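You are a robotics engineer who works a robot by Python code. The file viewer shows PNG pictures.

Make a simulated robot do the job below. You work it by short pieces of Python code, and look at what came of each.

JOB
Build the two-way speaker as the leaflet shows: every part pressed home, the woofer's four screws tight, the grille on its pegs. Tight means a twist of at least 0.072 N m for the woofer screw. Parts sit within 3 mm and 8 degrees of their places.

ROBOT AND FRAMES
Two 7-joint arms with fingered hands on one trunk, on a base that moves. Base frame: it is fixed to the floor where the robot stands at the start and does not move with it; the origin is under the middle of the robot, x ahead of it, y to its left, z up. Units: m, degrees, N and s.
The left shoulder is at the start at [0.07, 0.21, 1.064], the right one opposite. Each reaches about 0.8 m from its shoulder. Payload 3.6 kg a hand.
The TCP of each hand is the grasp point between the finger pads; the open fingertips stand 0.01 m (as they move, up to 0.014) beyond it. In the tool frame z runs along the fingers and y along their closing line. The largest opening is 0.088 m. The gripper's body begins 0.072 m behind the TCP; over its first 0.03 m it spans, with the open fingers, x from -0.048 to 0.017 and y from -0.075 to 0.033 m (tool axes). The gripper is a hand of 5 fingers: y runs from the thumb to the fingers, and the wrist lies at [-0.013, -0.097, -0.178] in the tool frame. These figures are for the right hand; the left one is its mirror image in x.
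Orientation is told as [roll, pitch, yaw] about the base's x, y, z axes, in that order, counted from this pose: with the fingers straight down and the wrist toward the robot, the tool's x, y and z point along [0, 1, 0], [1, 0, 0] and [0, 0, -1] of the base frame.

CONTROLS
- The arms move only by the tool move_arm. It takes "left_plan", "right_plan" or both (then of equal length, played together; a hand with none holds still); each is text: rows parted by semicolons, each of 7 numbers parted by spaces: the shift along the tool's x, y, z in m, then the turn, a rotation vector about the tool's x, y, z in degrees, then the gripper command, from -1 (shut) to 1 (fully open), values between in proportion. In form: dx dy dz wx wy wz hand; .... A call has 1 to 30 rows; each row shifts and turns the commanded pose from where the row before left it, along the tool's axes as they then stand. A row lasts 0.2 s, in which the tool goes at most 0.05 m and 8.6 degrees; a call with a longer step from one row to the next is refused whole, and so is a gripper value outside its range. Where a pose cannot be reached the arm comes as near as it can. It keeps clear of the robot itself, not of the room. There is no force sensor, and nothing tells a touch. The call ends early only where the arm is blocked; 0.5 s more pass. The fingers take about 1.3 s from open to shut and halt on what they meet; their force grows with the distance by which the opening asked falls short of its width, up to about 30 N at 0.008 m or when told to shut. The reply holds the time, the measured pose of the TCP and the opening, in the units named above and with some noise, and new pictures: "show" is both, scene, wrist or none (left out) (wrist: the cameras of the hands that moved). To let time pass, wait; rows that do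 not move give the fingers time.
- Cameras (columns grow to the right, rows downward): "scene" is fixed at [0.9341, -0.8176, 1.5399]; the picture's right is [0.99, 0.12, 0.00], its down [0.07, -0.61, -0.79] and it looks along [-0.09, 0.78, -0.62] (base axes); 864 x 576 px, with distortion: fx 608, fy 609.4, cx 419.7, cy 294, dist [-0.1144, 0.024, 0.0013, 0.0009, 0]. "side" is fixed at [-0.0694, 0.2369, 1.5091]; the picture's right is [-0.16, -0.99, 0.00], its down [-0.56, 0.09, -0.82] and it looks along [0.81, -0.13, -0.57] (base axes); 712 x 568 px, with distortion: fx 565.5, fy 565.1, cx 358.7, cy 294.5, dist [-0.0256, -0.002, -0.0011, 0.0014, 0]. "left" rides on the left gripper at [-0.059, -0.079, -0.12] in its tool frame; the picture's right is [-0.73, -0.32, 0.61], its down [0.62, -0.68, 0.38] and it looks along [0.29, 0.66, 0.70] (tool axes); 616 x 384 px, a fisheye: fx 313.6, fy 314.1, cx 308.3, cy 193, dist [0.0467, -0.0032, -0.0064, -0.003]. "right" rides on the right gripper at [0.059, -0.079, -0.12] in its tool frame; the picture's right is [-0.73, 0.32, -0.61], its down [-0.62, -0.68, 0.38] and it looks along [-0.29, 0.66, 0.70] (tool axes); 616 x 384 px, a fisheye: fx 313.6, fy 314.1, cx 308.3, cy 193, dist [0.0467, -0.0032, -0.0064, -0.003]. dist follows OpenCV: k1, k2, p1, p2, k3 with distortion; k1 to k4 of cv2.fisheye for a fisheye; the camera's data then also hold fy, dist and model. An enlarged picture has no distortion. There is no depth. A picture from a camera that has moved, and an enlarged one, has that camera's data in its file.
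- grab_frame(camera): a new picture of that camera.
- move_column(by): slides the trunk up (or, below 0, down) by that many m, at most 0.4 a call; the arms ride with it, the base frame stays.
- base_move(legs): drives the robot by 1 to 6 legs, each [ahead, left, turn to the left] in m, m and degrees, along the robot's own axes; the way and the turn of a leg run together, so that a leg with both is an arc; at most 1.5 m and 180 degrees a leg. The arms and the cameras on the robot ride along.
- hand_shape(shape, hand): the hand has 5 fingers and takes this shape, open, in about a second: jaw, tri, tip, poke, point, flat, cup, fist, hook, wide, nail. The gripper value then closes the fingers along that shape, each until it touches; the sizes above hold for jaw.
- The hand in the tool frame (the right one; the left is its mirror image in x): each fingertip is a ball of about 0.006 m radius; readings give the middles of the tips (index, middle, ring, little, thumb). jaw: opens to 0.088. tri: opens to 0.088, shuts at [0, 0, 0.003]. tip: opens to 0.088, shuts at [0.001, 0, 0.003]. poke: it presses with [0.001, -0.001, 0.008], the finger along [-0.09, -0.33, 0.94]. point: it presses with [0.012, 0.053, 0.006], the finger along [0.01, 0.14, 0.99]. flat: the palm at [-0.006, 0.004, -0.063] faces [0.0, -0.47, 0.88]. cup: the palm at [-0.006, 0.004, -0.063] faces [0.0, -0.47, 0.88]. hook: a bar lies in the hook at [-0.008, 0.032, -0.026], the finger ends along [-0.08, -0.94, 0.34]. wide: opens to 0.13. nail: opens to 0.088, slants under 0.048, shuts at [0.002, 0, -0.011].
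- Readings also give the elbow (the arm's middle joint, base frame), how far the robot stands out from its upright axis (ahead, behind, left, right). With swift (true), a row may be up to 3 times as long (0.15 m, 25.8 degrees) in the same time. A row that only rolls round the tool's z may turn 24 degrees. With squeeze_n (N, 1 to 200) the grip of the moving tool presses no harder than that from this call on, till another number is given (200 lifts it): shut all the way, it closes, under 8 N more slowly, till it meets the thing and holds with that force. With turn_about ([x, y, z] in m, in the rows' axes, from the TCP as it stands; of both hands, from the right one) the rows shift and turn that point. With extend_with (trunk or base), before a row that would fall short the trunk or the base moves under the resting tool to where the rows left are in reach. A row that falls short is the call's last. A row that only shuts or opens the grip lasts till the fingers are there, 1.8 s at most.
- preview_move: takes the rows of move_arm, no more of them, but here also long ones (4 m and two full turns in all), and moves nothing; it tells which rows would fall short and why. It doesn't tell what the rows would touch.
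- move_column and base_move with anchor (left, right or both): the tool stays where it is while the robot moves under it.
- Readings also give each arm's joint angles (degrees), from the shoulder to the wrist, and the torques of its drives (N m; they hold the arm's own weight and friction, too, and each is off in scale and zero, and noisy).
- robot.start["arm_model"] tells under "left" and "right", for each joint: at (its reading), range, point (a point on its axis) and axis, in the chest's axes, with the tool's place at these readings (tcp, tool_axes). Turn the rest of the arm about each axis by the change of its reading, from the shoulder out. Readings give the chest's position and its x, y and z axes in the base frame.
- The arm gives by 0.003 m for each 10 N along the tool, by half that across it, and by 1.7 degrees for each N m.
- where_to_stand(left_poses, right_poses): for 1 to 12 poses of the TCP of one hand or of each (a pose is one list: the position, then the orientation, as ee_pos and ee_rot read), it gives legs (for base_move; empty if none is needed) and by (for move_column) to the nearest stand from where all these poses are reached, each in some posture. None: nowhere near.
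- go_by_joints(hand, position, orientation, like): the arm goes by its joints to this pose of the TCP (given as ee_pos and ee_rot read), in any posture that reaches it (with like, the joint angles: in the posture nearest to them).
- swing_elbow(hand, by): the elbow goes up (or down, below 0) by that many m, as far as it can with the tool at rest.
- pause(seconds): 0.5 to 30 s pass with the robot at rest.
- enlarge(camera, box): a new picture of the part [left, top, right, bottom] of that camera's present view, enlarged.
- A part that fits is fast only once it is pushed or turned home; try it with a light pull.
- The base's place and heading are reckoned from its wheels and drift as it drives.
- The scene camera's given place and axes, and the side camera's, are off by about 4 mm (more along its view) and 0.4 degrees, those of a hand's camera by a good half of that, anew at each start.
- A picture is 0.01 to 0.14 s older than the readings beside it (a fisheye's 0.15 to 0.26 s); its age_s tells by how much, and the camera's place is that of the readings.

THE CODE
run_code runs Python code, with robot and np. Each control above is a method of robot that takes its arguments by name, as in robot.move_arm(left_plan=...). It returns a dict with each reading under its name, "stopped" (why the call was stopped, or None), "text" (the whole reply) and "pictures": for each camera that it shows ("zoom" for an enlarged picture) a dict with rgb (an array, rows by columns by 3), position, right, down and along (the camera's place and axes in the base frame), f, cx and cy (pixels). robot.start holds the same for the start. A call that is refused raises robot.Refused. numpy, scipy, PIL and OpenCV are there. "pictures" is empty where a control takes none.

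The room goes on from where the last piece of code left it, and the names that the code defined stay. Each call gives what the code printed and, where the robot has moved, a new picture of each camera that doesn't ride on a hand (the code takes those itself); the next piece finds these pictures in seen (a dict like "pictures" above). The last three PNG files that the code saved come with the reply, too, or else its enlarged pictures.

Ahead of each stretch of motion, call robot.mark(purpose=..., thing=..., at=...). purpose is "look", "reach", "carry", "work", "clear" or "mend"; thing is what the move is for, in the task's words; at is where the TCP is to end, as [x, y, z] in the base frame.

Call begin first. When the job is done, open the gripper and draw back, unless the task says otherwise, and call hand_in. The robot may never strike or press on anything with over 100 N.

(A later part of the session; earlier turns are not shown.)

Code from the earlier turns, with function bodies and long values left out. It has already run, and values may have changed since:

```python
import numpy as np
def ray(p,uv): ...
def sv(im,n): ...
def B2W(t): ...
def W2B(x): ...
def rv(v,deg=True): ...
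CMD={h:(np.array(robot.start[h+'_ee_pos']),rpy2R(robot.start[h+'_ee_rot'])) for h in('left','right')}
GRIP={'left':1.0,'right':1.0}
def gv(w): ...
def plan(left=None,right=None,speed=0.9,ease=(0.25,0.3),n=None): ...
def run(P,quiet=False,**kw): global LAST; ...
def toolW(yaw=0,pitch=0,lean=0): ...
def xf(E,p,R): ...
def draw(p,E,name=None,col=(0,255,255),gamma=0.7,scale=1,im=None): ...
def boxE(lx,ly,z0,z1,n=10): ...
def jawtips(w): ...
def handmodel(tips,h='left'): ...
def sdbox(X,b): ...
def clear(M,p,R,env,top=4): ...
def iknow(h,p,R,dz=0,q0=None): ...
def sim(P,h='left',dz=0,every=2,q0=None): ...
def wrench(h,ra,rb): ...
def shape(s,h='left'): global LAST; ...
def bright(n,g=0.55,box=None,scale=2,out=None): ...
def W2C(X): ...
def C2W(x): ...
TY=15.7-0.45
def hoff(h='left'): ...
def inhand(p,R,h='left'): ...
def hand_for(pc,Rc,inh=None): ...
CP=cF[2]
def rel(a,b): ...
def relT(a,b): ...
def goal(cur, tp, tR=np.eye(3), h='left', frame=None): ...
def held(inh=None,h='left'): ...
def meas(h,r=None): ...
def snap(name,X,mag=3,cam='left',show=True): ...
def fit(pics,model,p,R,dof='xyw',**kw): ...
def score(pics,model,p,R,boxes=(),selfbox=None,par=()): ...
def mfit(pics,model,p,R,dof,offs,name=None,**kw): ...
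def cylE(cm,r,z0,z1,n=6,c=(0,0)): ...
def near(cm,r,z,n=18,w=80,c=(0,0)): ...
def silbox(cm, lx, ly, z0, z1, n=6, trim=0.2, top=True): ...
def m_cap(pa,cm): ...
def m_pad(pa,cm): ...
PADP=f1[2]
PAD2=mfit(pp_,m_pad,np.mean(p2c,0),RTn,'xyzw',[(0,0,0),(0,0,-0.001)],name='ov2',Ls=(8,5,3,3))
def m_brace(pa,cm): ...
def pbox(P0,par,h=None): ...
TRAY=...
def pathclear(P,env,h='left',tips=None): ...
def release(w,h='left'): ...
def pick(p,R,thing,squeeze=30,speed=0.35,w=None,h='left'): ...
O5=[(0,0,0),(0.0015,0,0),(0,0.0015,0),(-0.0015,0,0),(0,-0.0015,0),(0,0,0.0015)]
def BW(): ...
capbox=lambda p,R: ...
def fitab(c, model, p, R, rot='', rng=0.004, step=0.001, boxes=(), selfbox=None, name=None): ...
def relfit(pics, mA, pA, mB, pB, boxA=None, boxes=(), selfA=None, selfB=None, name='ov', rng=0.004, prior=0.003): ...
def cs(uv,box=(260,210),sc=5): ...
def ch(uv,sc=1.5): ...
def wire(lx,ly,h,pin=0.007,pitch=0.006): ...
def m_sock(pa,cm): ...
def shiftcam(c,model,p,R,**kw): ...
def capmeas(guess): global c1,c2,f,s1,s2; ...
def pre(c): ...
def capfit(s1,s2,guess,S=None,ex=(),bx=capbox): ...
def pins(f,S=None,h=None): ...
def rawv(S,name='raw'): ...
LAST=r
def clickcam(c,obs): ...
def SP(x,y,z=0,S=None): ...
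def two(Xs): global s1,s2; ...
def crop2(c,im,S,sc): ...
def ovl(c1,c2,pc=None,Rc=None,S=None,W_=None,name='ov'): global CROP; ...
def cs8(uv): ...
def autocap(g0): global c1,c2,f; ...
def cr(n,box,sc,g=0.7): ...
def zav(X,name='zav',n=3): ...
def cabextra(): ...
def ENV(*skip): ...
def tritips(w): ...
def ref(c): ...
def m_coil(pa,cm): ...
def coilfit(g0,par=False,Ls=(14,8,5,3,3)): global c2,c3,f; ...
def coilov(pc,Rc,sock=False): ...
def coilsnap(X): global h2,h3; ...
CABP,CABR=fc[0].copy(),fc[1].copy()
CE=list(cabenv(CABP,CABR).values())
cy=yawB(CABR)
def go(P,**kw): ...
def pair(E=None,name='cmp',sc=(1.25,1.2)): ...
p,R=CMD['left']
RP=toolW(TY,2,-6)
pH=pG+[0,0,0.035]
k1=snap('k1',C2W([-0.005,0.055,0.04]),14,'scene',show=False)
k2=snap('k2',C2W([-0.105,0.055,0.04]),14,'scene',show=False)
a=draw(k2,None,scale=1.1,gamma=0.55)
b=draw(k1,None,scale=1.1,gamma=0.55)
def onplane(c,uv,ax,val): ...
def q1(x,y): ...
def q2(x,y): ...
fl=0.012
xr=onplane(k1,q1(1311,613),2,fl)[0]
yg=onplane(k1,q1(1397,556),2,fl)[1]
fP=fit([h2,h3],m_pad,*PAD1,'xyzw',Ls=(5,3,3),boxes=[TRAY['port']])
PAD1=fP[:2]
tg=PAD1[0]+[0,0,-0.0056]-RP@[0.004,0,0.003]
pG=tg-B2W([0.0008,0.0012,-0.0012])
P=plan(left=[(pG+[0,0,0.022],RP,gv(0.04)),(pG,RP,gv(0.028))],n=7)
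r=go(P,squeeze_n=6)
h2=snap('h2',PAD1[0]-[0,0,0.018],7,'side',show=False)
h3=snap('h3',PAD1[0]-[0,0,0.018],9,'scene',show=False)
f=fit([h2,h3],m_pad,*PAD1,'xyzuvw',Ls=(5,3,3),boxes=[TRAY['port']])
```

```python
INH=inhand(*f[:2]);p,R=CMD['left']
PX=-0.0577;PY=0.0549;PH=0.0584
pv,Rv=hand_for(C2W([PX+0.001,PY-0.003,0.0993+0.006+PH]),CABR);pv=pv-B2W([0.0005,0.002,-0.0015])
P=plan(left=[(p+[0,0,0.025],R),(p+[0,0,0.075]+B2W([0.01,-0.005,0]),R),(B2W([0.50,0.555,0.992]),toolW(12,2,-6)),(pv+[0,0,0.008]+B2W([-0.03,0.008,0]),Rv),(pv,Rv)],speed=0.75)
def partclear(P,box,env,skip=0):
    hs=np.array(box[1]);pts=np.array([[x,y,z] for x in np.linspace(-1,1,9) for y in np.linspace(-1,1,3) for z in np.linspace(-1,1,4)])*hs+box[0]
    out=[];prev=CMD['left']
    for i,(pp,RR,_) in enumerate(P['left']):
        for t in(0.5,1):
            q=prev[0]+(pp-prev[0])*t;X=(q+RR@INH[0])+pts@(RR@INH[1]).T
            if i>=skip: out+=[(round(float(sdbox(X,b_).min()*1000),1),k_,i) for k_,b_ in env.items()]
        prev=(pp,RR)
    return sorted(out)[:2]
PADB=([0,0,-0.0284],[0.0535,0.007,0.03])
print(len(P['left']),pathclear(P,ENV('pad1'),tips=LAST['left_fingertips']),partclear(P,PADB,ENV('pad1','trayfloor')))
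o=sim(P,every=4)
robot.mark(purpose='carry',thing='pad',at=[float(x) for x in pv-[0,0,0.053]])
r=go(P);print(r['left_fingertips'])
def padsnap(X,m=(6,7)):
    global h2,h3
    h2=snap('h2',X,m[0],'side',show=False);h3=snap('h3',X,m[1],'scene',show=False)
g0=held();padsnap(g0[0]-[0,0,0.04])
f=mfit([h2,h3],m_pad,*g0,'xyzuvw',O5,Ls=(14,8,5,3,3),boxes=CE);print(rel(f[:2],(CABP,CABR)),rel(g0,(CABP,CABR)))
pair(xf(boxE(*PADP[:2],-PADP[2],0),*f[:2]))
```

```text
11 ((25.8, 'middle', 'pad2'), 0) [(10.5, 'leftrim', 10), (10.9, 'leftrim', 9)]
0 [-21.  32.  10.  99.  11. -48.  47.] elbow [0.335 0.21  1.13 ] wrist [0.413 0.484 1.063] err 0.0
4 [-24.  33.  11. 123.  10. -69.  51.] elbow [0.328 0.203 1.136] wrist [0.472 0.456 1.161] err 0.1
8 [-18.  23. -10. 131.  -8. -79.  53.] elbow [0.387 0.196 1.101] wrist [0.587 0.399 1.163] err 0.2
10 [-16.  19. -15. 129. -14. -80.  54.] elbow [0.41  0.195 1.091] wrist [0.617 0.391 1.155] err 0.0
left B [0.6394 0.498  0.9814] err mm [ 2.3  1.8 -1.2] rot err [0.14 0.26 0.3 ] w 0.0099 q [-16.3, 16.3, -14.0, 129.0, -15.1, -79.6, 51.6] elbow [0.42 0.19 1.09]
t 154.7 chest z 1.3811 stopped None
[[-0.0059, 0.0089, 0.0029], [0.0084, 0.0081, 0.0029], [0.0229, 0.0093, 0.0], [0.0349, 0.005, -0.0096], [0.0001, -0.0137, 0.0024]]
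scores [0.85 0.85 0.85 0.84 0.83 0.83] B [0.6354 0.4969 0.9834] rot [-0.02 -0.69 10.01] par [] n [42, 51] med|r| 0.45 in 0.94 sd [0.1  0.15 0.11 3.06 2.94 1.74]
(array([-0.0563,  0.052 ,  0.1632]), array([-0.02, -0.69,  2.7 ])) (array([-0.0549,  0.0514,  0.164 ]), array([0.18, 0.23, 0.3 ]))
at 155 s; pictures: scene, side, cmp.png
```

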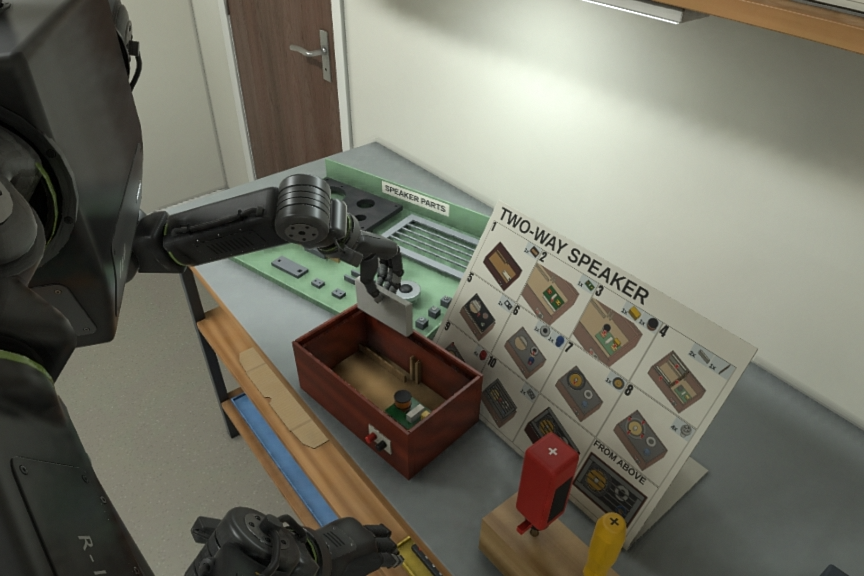

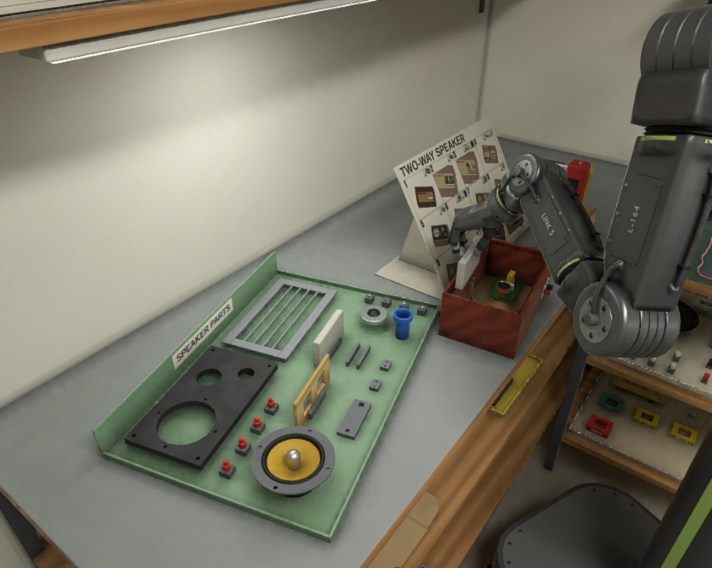

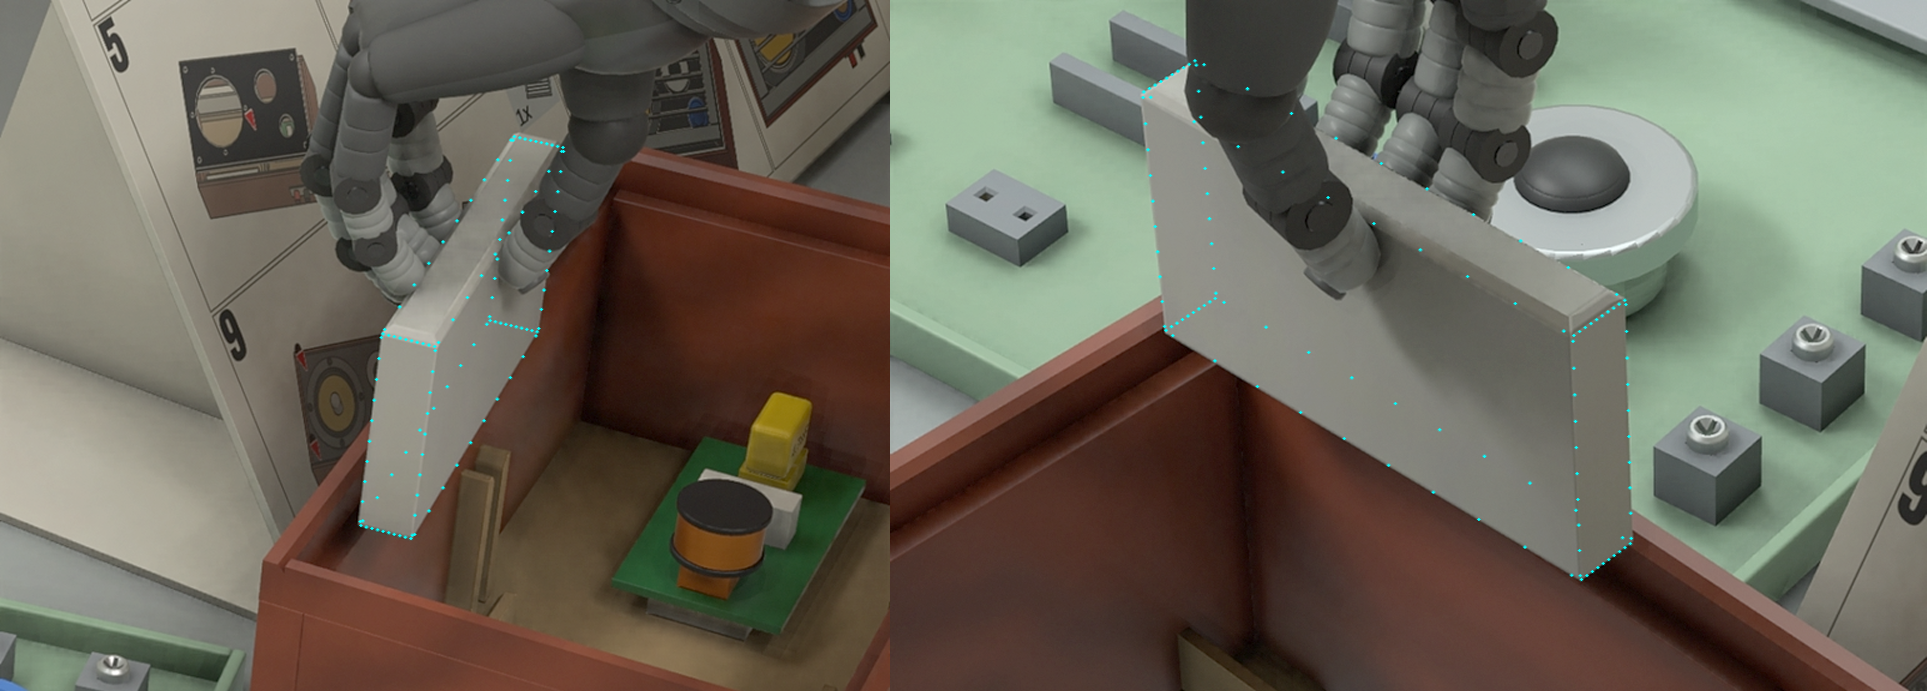

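```python
INH=inhand(*f[:2]);cur=relT(f[:2],(CABP,CABR))
g1=goal(cur,[PX+0.0015,PY-0.0025,0.15]);g2=goal(cur,[PX+0.001,PY-0.002,0.0645+PH])
P=plan(left=[g1,g2],n=7)
r=go(P,squeeze_n=2.5);print(r['left_fingertips'])
def padfit(g0,X=None,m=(6,7)):
    global f
    padsnap(g0[0]-[0,0,0.03] if X is None else X,m)
    f=mfit([h2,h3],m_pad,*g0,'xyzuvw',O5,Ls=(8,5,3,3),boxes=CE);print(rel(f[:2],(CABP,CABR)),'pred',rel(g0,(CABP,CABR)))
    print('bottom corners',[np.round(W2C(f[0]+f[1]@[sx*0.0535,0,-PH])*1000,1) for sx in(-1,1)])
    pair(xf(boxE(*PADP[:2],-PADP[2],0),*f[:2]))
padfit(held())
```

```text
left B [0.6375 0.4981 0.9409] err mm [ 0.9  1.3 -1.4] rot err [0.27 0.1  0.15] w 0.0075 q [-18.6, 14.3, -12.5, 122.3, -15.6, -69.9, 48.9] elbow [0.43 0.17 1.09]
t 156.7 chest z 1.3797 stopped None
[[-0.0053, 0.009, 0.0038], [0.0101, 0.0088, 0.0041], [0.0229, 0.0074, 0.0003], [0.0363, 0.0095, -0.0106], [0.0, -0.014, 0.0032]]
scores [0.77 0.77 0.77 0.77 0.77 0.76] B [0.6343 0.4962 0.9431] rot [2.13 0.35 6.51] par [] n [24, 47] med|r| 0.28 in 0.89 sd [0.12 0.22 0.16 3.86 3.49 1.59]
(array([-0.0575,  0.0514,  0.1229]), array([ 2.13,  0.35, -0.8 ])) pred (array([-0.0581,  0.0526,  0.1227]), array([ 0.09, -0.16, -0.15]))
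bottom corners [array([-111.3,   54.4,   64.9]), array([-4.3, 52.9, 64.2])]
at 157 s; pictures: scene, side, cmp.png
```

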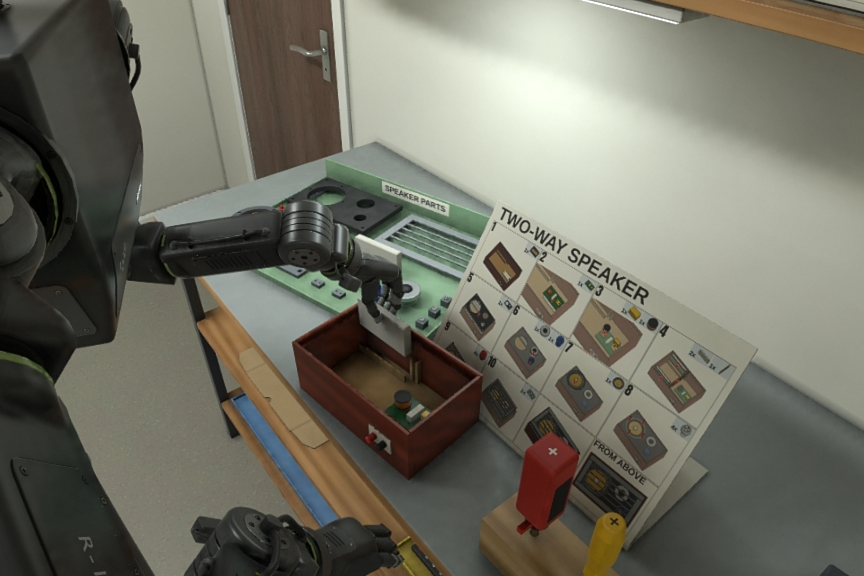

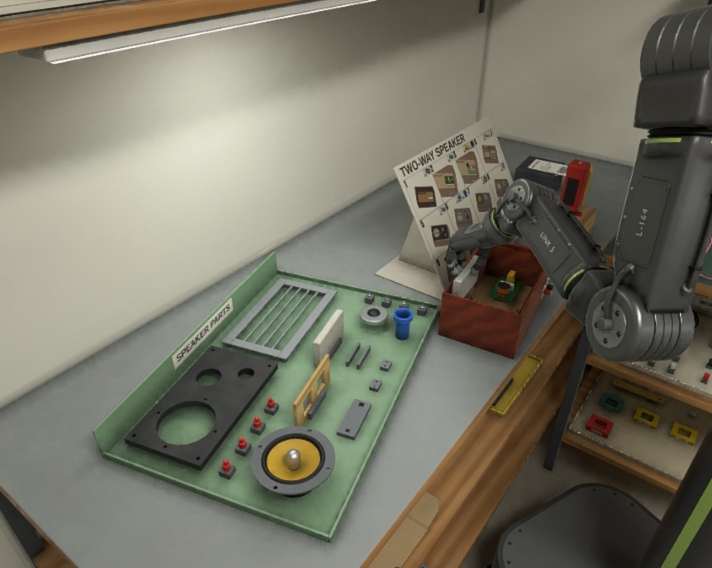

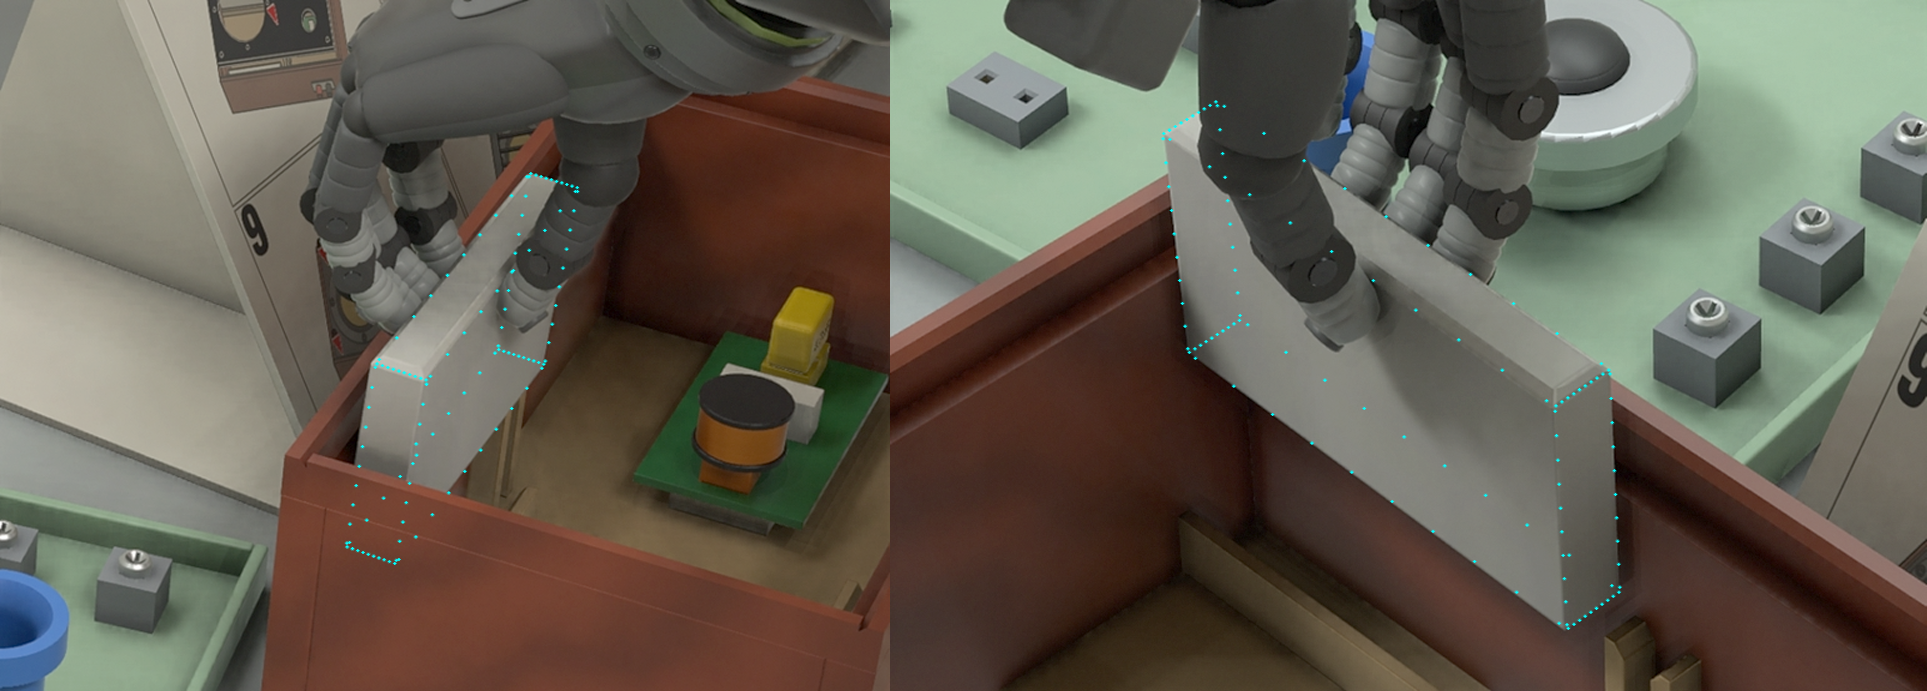

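```python
INH=inhand(*f[:2]);cur=relT(f[:2],(CABP,CABR))
g2=goal(cur,[PX-0.0001,PY-0.0008,0.1140],rv([1.0,0,0]))
print(clear(handmodel(LAST['left_fingertips']),g2[0]+hoff(),g2[1],ENV(),3))
P=plan(left=[g2],n=4)
r=go(P);padfit(held())
```

```text
[(3.1, 'middle', 'backrim'), (5.0, 'index', 'backrim'), (5.7, 'ring', 'backrim')]
left B [0.6372 0.5002 0.9313] err mm [ 1.3  0.8 -2.1] rot err [ 0.35  0.26 -0.12] w 0.0075 q [-17.9, 14.0, -12.1, 120.4, -14.6, -69.5, 49.1] elbow [0.43 0.17 1.09]
t 157.8 chest z 1.3797 stopped None
scores [0.7  0.7  0.7  0.7  0.7  0.62] B [0.6339 0.4982 0.9347] rot [0.9  0.12 7.07] par [] n [24, 47] med|r| 0.29 in 0.83 sd [0.12 0.22 0.16 3.76 3.42 1.51]
(array([-0.0576,  0.0534,  0.1145]), array([ 0.9 ,  0.12, -0.24])) pred (array([-0.0575,  0.0536,  0.1133]), array([ 1.1 ,  0.15, -0.26]))
bottom corners [array([-111.2,   54.6,   56.2]), array([-4.2, 54.1, 55.9])]
at 158 s; pictures: scene, side, cmp.png
```

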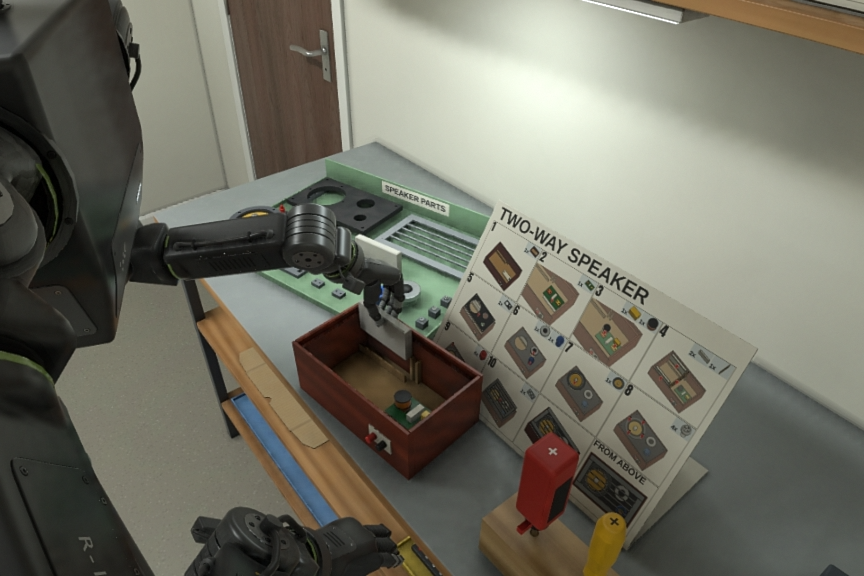

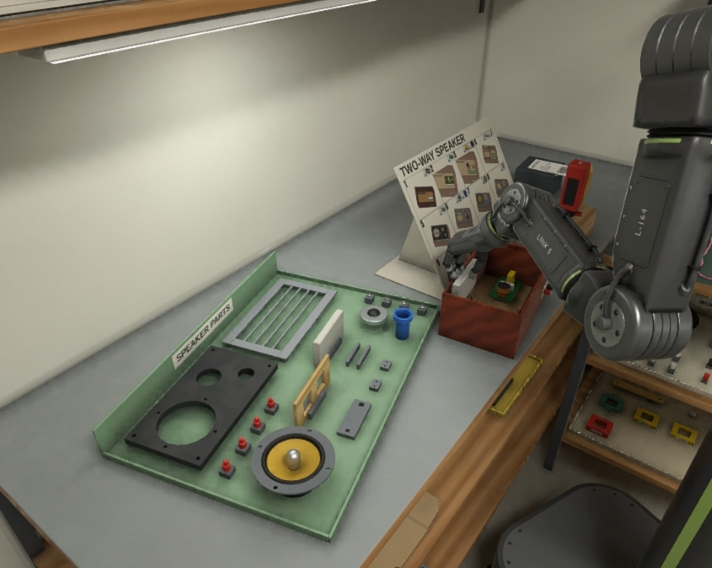

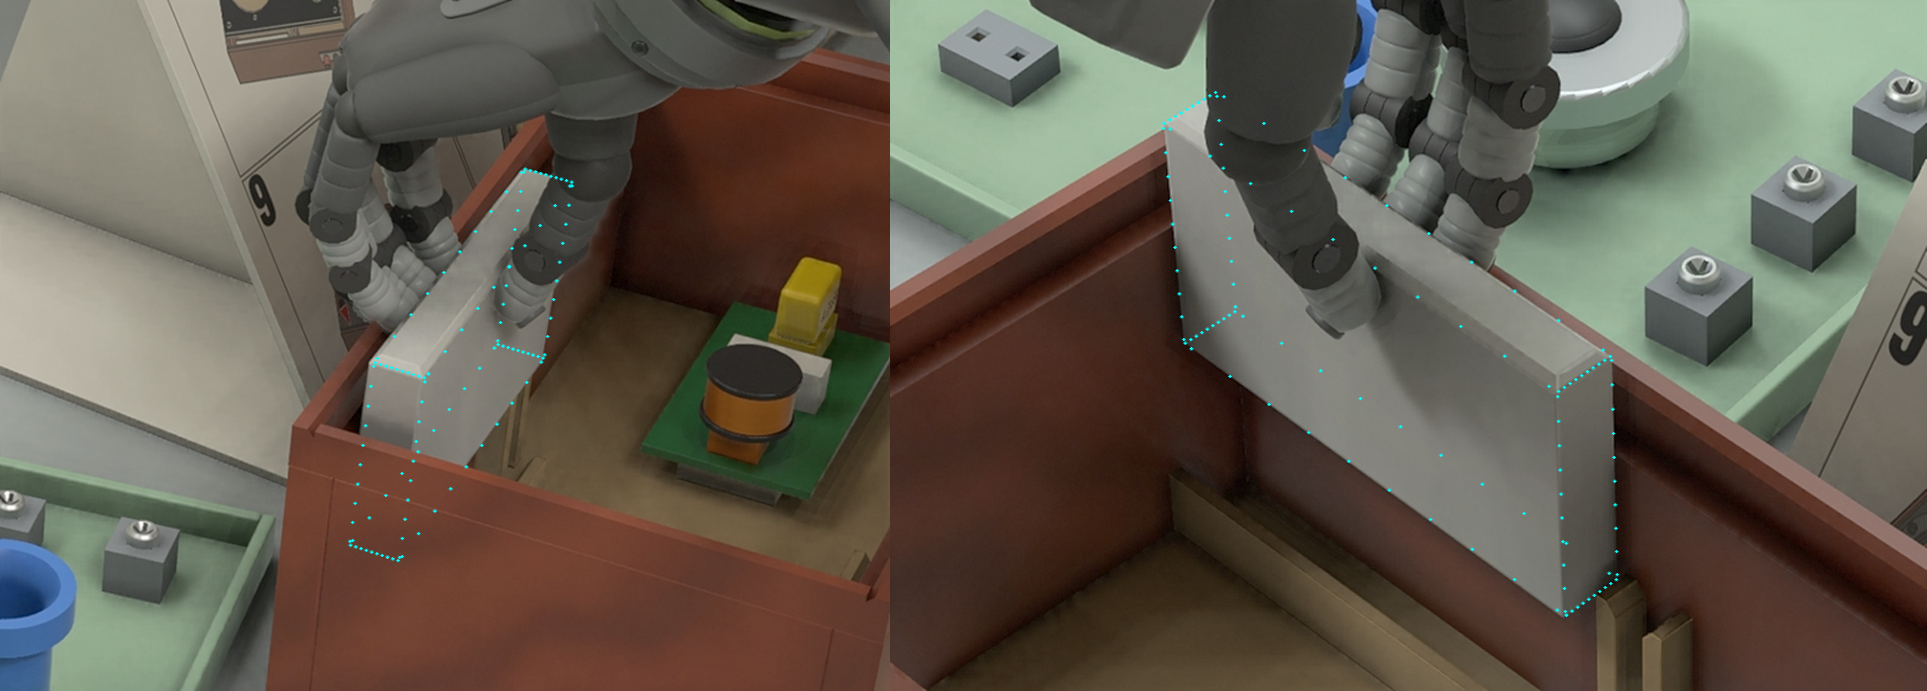

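```python
p,R=CMD['left']
robot.mark(purpose='carry',thing='pad',at=[float(x) for x in p])
r=run({'left':release(0.026)})
padsnap(C2W([PX,PY,0.05]))
g0=(C2W([PX,PY,0.0744]),CABR)
f=mfit([h2,h3],m_pad,*g0,'xyzuvw',[(0,0,z) for z in(-0.004,-0.002,0,0.002,0.005,0.008)],Ls=(8,5,3,3),boxes=CE);print(rel(f[:2],(CABP,CABR)))
pair(xf(boxE(*PADP[:2],-PADP[2],0),*f[:2]))
```

```text
left B [0.6372 0.5003 0.9311] err mm [ 1.3  0.9 -2.2] rot err [ 0.29  0.27 -0.11] w 0.0246 q [-17.9, 14.0, -12.1, 120.4, -14.6, -69.5, 49.1] elbow [0.43 0.17 1.09]
t 159.2 chest z 1.3797 stopped None
scores [0.71 0.7  0.7  0.65 0.58 0.53] B [0.6325 0.4998 0.8931] rot [-0.02 -0.22  7.68] par [] n [19, 50] med|r| 0.29 in 0.86 sd [0.13 0.2  0.16 3.9  3.29 1.54]
(array([-0.0588,  0.0552,  0.0729]), array([-0.02, -0.22,  0.37]))
at 159 s; pictures: scene, side, cmp.png
```

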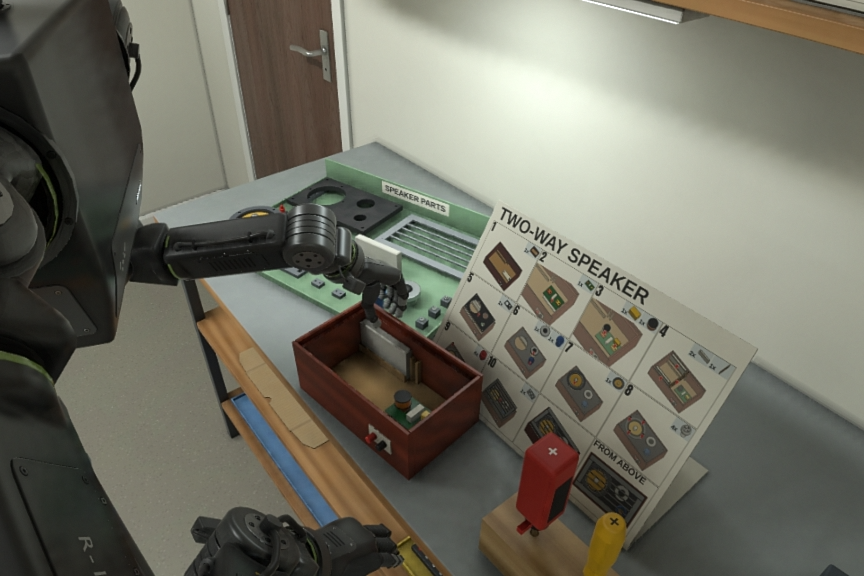

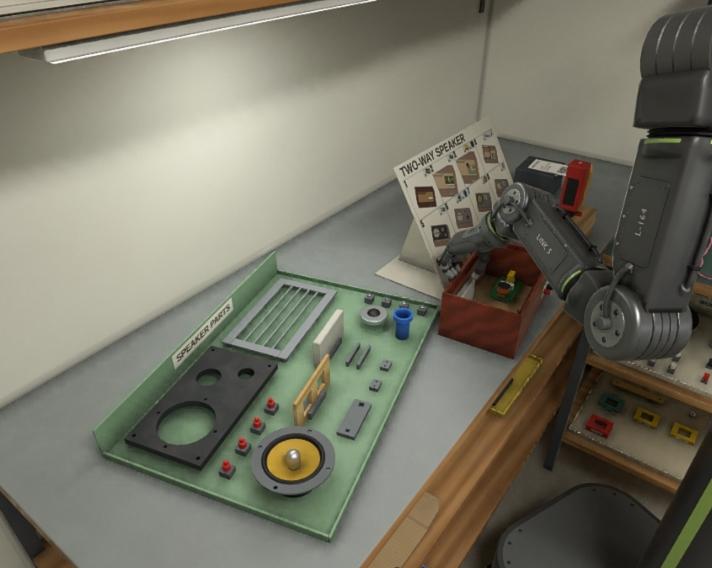

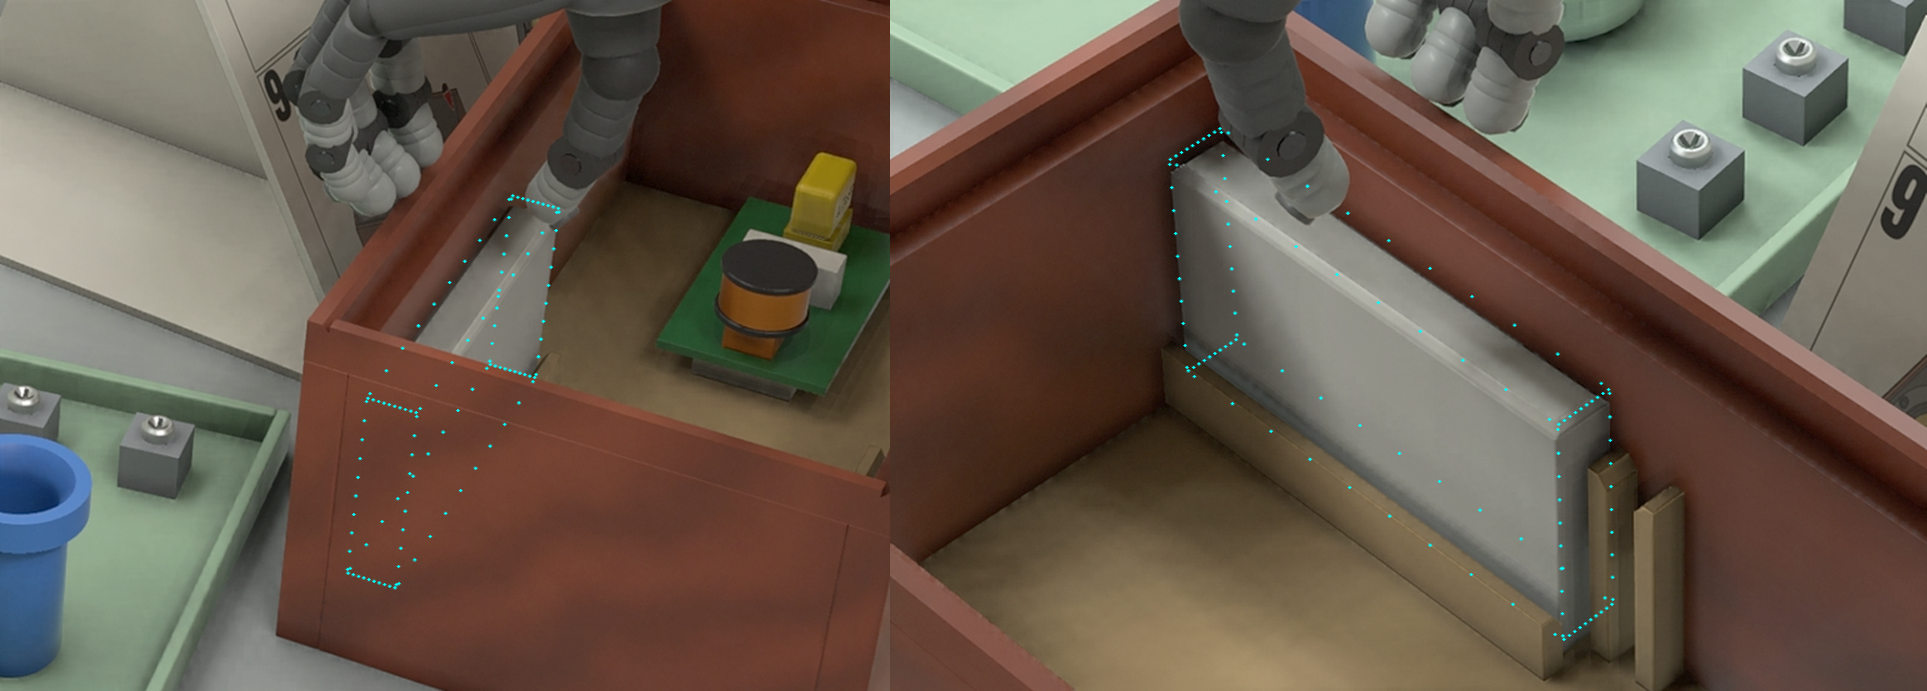

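```python
h3z=snap('h3z',C2W([-0.01,0.055,0.045]),14,'scene',show=False)
for z in(0.0704,0.0724):
    g0=(C2W([-0.0585,0.0552,z]),CABR);ff=fit([h2,h3],m_pad,*g0,'xyz',Ls=(3,3),boxes=CE);print(rel(ff[:2],(CABP,CABR)),score([h2,h3],m_pad,*ff[:2],CE))
sv(draw(h3z,xf(boxE(*PADP[:2],-PADP[2],0),C2W([-0.0583,0.0552,0.0704]),CABR),scale=1.6,gamma=0.55),'ov.png')
tips=np.array(LAST['left_fingertips']);print(tips)
for pit in(0,8,15):
    RQ=toolW(cy,pit,-6);pq=C2W([PX,0.0545,0.072+0.006])-RQ@tips[4]
    print(pit,clear(handmodel(tips),pq,RQ,ENV(),4),np.round(iknow('left',pq,RQ)[0]))
```

```text
B [0.6319 0.4999 0.8892] rot [0.   0.   7.31] par [] n [21, 47] med|r| 0.49 in 0.81 sd [0.08 0.13 0.16]
(array([-0.0593,  0.0554,  0.069 ]), array([0., 0., 0.])) 0.6533333333333333
B [0.6321 0.4999 0.8924] rot [0.   0.   7.31] par [] n [20, 51] med|r| 0.56 in 0.65 sd [0.1  0.14 0.19]
(array([-0.0592,  0.0554,  0.0722]), array([0., 0., 0.])) 0.6027397260273972
[[-0.0051  0.019   0.0043]
 [ 0.0097  0.0191  0.0044]
 [ 0.0235  0.0192 -0.0001]
 [ 0.036   0.0203 -0.011 ]
 [ 0.0002 -0.0202  0.0019]]
0 [(2.0, 'thumb', 'back'), (9.8, 'thumb', 'backrim'), (12.7, 'index', 'back'), (12.8, 'middle', 'back')] [-15.  13. -11. 112. -14. -65.  52.]
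8 [(2.0, 'thumb', 'back'), (9.8, 'thumb', 'backrim'), (12.3, 'little', 'backrim'), (12.6, 'index', 'back')] [-19.  11. -12. 112. -25. -58.  56.]
15 [(2.0, 'thumb', 'back'), (9.8, 'thumb', 'backrim'), (10.3, 'little', 'backrim'), (11.7, 'ring', 'backrim')] [-22.   9. -12. 111. -36. -51.  61.]
at 159 s; pictures: ov.png
```

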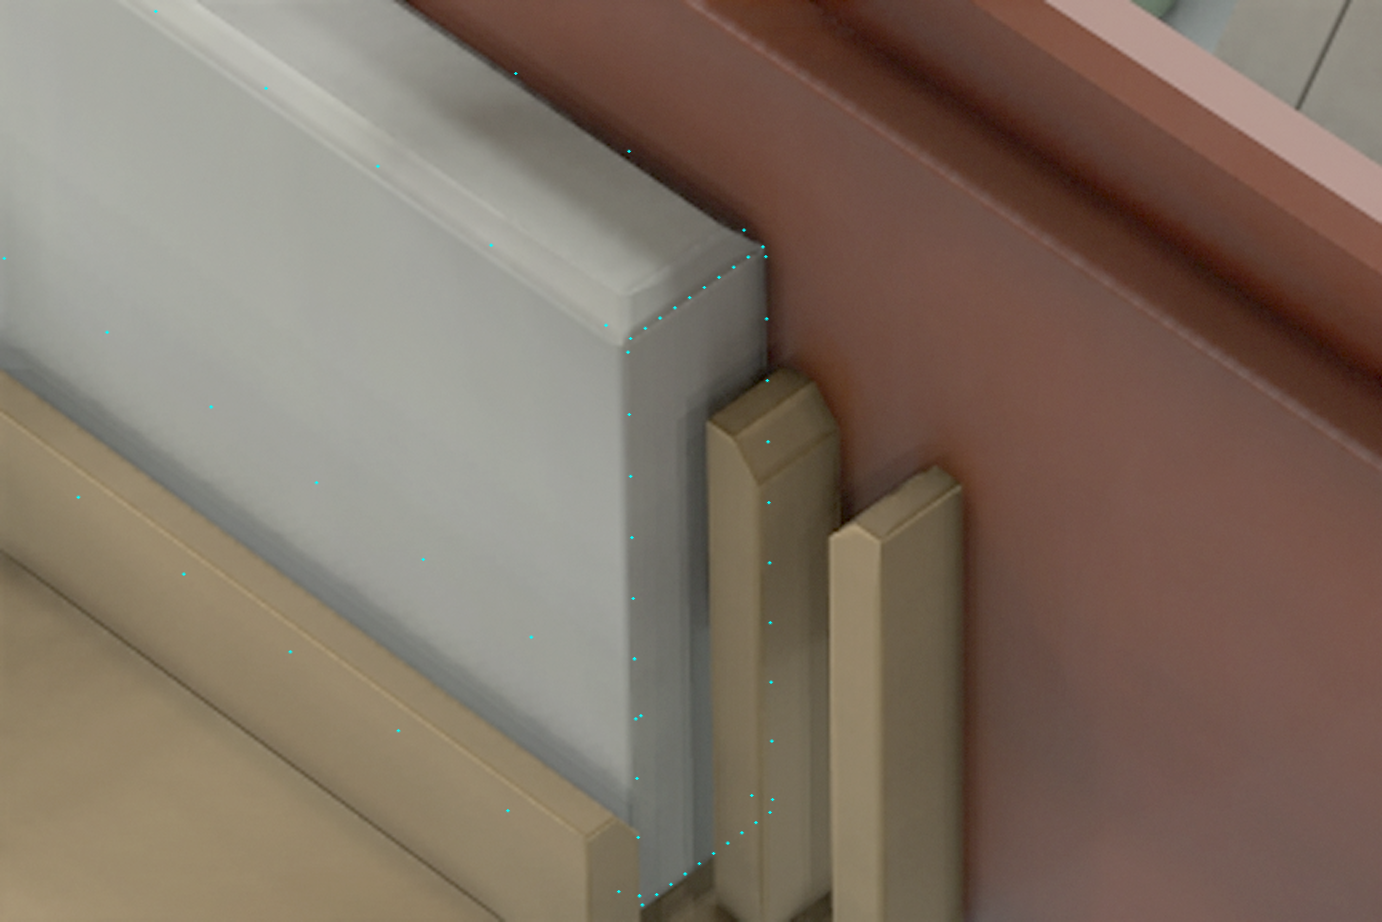

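```python
p,R=CMD['left'];ph,Rh=meas('left');th_=W2C(ph+Rh@tips[4]);print(th_)
d=np.array([PX,0.053,0.072+0.006])-th_
pq=p+CABR@d
P=plan(left=[(p+CABR@[d[0]*0.7,d[1]*0.9,-0.004],R),(pq+[0,0,0.008],R),(pq,R)],n=6)
print(pathclear(P,ENV(),tips=tips))
P['left']+=[(pq-[0,0,z],R,GRIP['left']) for z in(0.003,0.0055)]
robot.mark(purpose='work',thing='pad',at=[float(x) for x in pq]);r0=LAST
r=go(P);print(wrench('left',r0,r),r['left_fingertips'][4])
h3z=snap('h3z',C2W([-0.03,0.055,0.055]),11,'scene',show=False)
sv(draw(h3z,xf(boxE(*PADP[:2],-PADP[2],0),C2W([-0.0583,0.0552,0.0704]),CABR),scale=1.6,gamma=0.55),'ov.png')
```

```text
[-0.0553  0.035   0.1087]
((3.4, 'middle', 'backrim'), 0)
left B [0.633  0.5185 0.9008] err mm [1.9 1.5 3.7] rot err [-0.1  -0.03  0.31] w 0.0257 q [-15.3, 14.0, -10.9, 111.9, -13.0, -63.7, 49.4] elbow [0.43 0.19 1.08]
t 161.1 chest z 1.3811 stopped None
(array([  0.2087,   5.3492, -15.5839]), array([-0.5035,  0.0123, -0.3643])) [0.0009, -0.0182, 0.0023]
at 161 s; pictures: scene, side, ov.png
```

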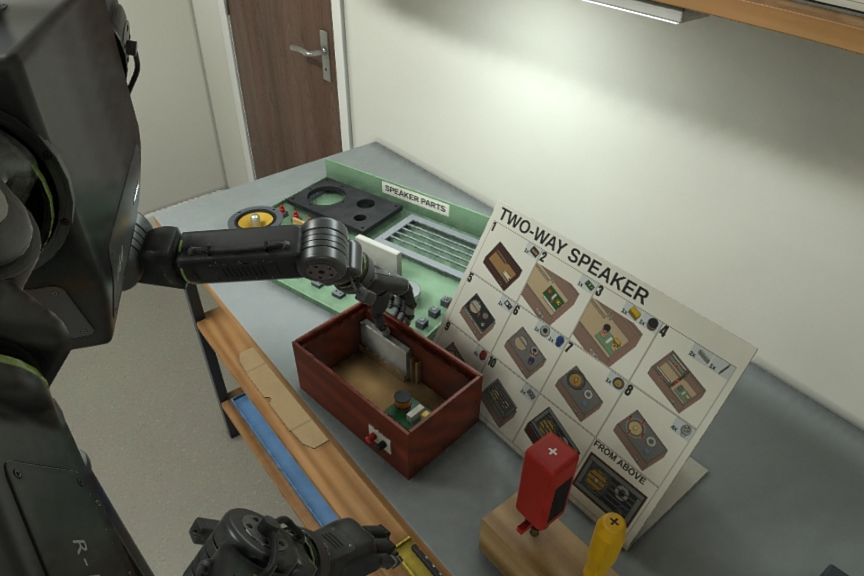

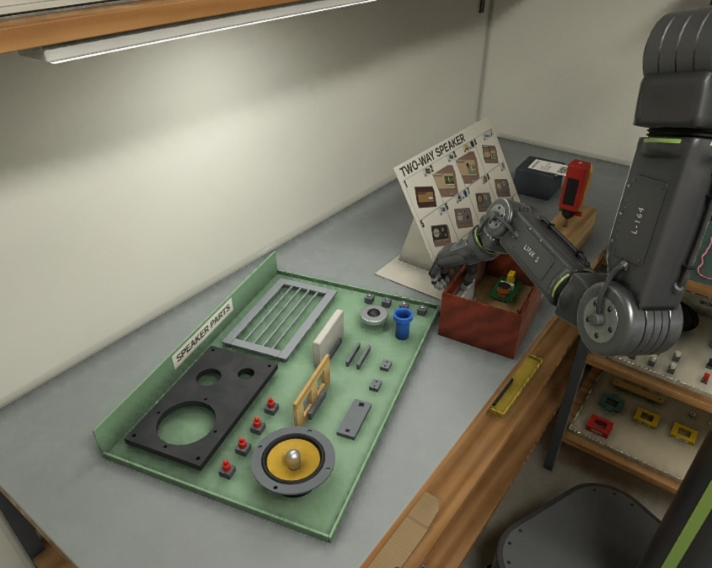

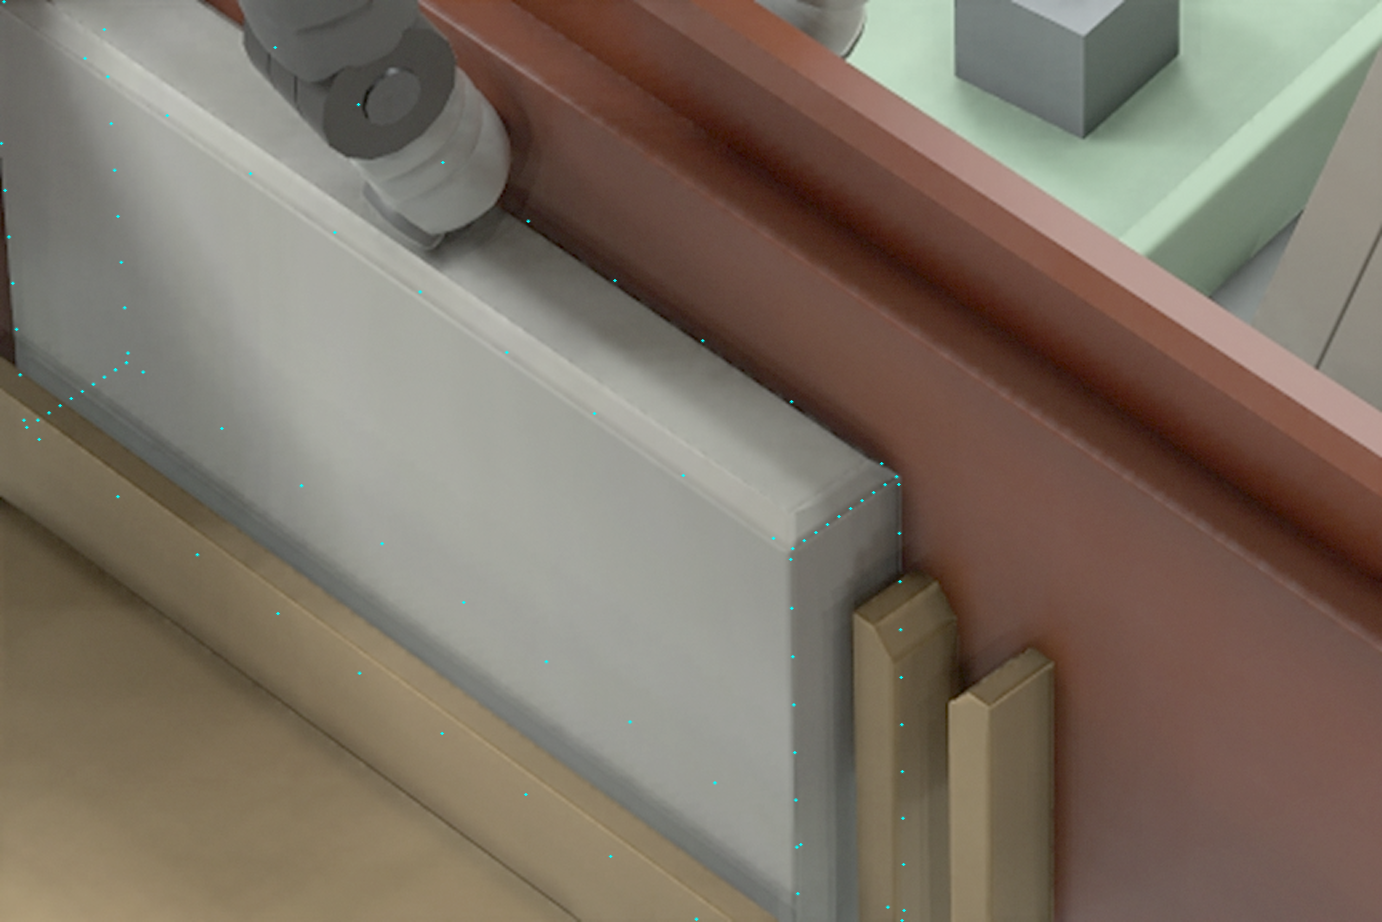

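```python
h2=snap('h2',PAD2[0]-[0,0,0.028],7,'side',show=False);h3=snap('h3',PAD2[0]-[0,0,0.028],9,'scene',show=False)
fP=fit([h2,h3],m_pad,*PAD2,'xyzw',Ls=(5,3,3),boxes=[TRAY['port']]);PAD2=fP[:2]
TRAY.pop('pad1',None);TRAY.pop('coil',None)
_ce=cabextra
def cabextra():
    e=_ce();e['capin']=(C2W([0.0903,0,0.034]),CABR,np.array([0.0105,0.007,0.012]));e['coilin']=(C2W([0.0363,0,0.034]),CABR,np.array([0.013,0.013,0.0125]))
    for k,v in INCAB.items(): e[k]=(C2W(v[0]),CABR,np.array(v[1]))
    return e
INCAB={'padB':([-0.058,0.055,0.042],[0.0535,0.007,0.03])}
for pit,lean in((2,-6),(6,-8),(8,-10)):
    RP=toolW(TY,pit,lean);tg=PAD2[0]+[0,0,-0.0056]-RP@[0.004,0,0.003];inh=(RP.T@(PAD2[0]-tg),RP.T@PAD2[1])
    print(pit,lean,clear(handmodel(jawtips(0.028)),tg,RP,ENV('pad2'),1))
    q0=LAST['left_joint angles']
    for pc_ in([PX,-0.01,0.165],[PX,-0.052,0.165],[PX,-0.052,0.123],[PX,-0.054,0.114]):
        pp_,RR=hand_for(C2W(pc_),CABR,inh);a=iknow('left',pp_,RR,q0=q0);print('   ',np.round(a[0]),round(a[1],4),clear(handmodel(jawtips(0.012)),pp_,RR,ENV(),1))
```

```text
B [0.3983 0.6476 0.882 ] rot [ 0.    0.   15.28] par [] n [56, 19] med|r| 0.20 in 0.95 sd [0.09 0.05 0.09 1.31]
2 -6 [(46.6, 'thumb', 'trayfloor')]
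    [-27.   9. -17. 135. -25. -77.  51.] 0.0 [(69.2, 'ring', 'leftrim')]
    [-34.   7. -21. 138. -33. -75.  53.] 0.0 [(55.0, 'thumb', 'frontrim')]
    [-35.   7. -20. 130. -33. -67.  56.] 0.0001 [(13.4, 'thumb', 'frontrim')]
    [-35.   6. -20. 128. -34. -65.  57.] 0.0 [(4.2, 'thumb', 'frontrim')]
6 -8 [(45.4, 'thumb', 'trayfloor')]
    [-30.   9. -17. 135. -29. -70.  53.] 0.0001 [(69.4, 'ring', 'leftrim')]
    [-37.   7. -21. 138. -36. -68.  56.] 0.0 [(54.3, 'thumb', 'frontrim')]
    [-38.   6. -19. 130. -38. -60.  59.] 0.0001 [(12.7, 'thumb', 'frontrim')]
    [-38.   6. -19. 128. -39. -58.  60.] 0.0001 [(3.5, 'thumb', 'frontrim')]
8 -10 [(44.8, 'thumb', 'trayfloor')]
    [-32.   9. -16. 135. -30. -66.  55.] 0.0001 [(69.2, 'ring', 'leftrim')]
    [-39.   7. -20. 137. -38. -63.  58.] 0.0 [(54.0, 'thumb', 'frontrim')]
    [-40.   6. -19. 129. -39. -55.  61.] 0.0 [(12.5, 'thumb', 'frontrim')]
    [-40.   5. -18. 127. -40. -53.  62.] 0.0002 [(3.3, 'thumb', 'frontrim')]
at 161 s; pictures: 616_zoom.png, 617_zoom.png
```

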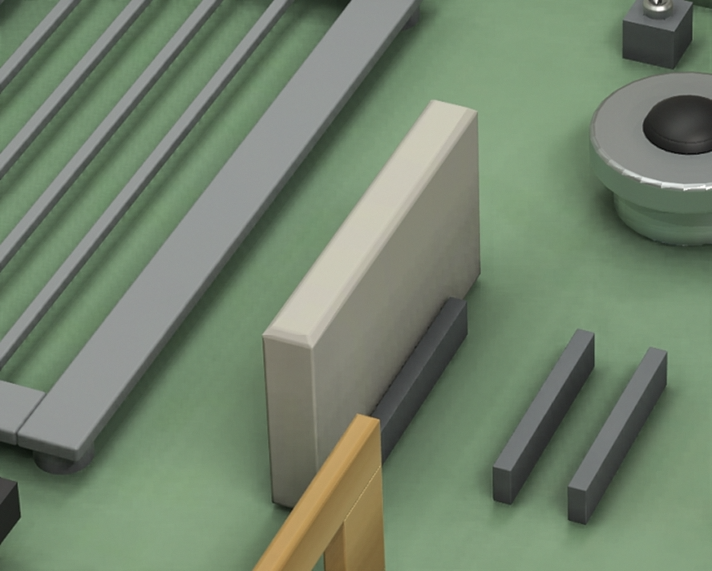

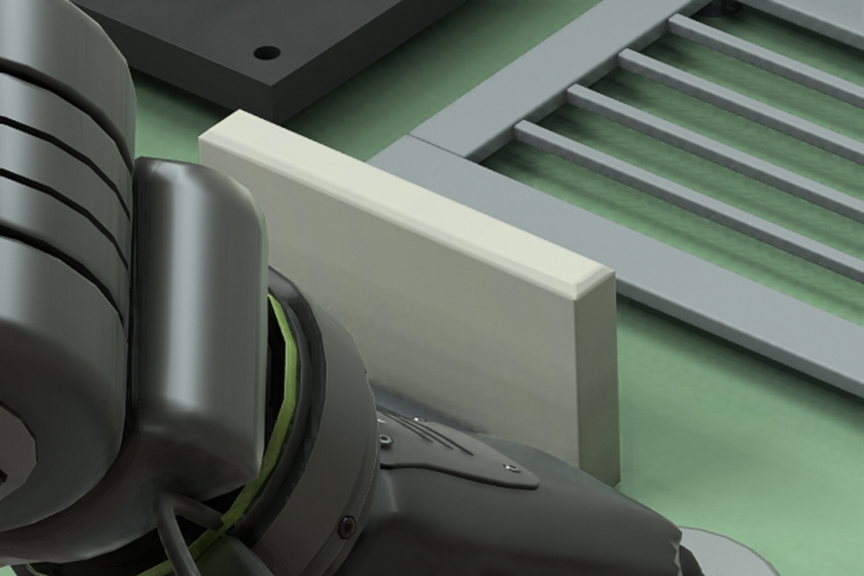

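```python
p,R=CMD['left'];RP=toolW(TY,3,-6)
tg=PAD2[0]+[0,0,-0.0056]-RP@[0.004,0,0.003];pG=tg-B2W([0.0,0.0015,-0.0015])
P=plan(left=[(p+[0,0,0.022]+CABR@[0,-0.002,0],R),(p+[0,0,0.055]+B2W([-0.02,0.005,0]),R),(B2W([0.50,0.59,0.955]),toolW(12,3,-6),gv(0.032)),(pG+[0,0,0.035]+B2W([0.006,-0.002,0]),RP),(pG+[0,0,0.015],RP),(pG,RP,gv(0.028))],speed=0.7,ease=(0.2,0.4))
print(len(P['left']),pathclear(P,ENV('padB','pad2'),tips=jawtips),pathclear({'left':P['left'][-5:]},{'p':pbox(PAD2,(0.107,0.014,0.06))},tips=jawtips))
P['left'].append((pG,RP,-1))
robot.mark(purpose='reach',thing='pad',at=[float(x) for x in pG])
r=go(P,squeeze_n=3);print(r['left_fingertips'],W2B(meas('left')[0]-tg))
h2=snap('h2',PAD2[0]-[0,0,0.018],7,'side',show=False);h3=snap('h3',PAD2[0]-[0,0,0.018],9,'scene',show=False)
f=fit([h2,h3],m_pad,*PAD2,'xyzuvw',Ls=(5,3,3),boxes=[TRAY['port']]);print(rel(f[:2],PAD2))
pair(xf(boxE(*PADP[:2],-PADP[2],0),*f[:2]))
```

```text
13 ((3.4, 'thumb', 'back'), 0) ((5.5, 'index', 'p'), 4)
left B [0.4004 0.6491 0.8811] err mm [-1.5  2.2 -0.1] rot err [-0.05  0.17  0.32] w 0.0078 q [-10.2, 31.0, 10.6, 85.1, 14.0, -43.9, 37.9] elbow [0.36 0.25 1.12]
t 165.5 chest z 1.3796 stopped None
[[-0.0057, 0.0071, 0.0043], [0.0102, 0.0075, 0.0023], [0.0232, 0.007, 0.0002], [0.0356, 0.004, -0.0098], [0.0003, -0.0162, 0.0029]] [-0.0015  0.0007  0.0014]
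B [0.3986 0.6465 0.882 ] rot [ 0.97  0.05 16.22] par [] n [27, 40] med|r| 0.56 in 0.75 sd [0.16 0.26 0.13 5.4  4.3  3.08]
(array([-0.    , -0.0012,  0.    ]), array([0.97, 0.05, 0.94]))
at 166 s; pictures: scene, side, cmp.png
```

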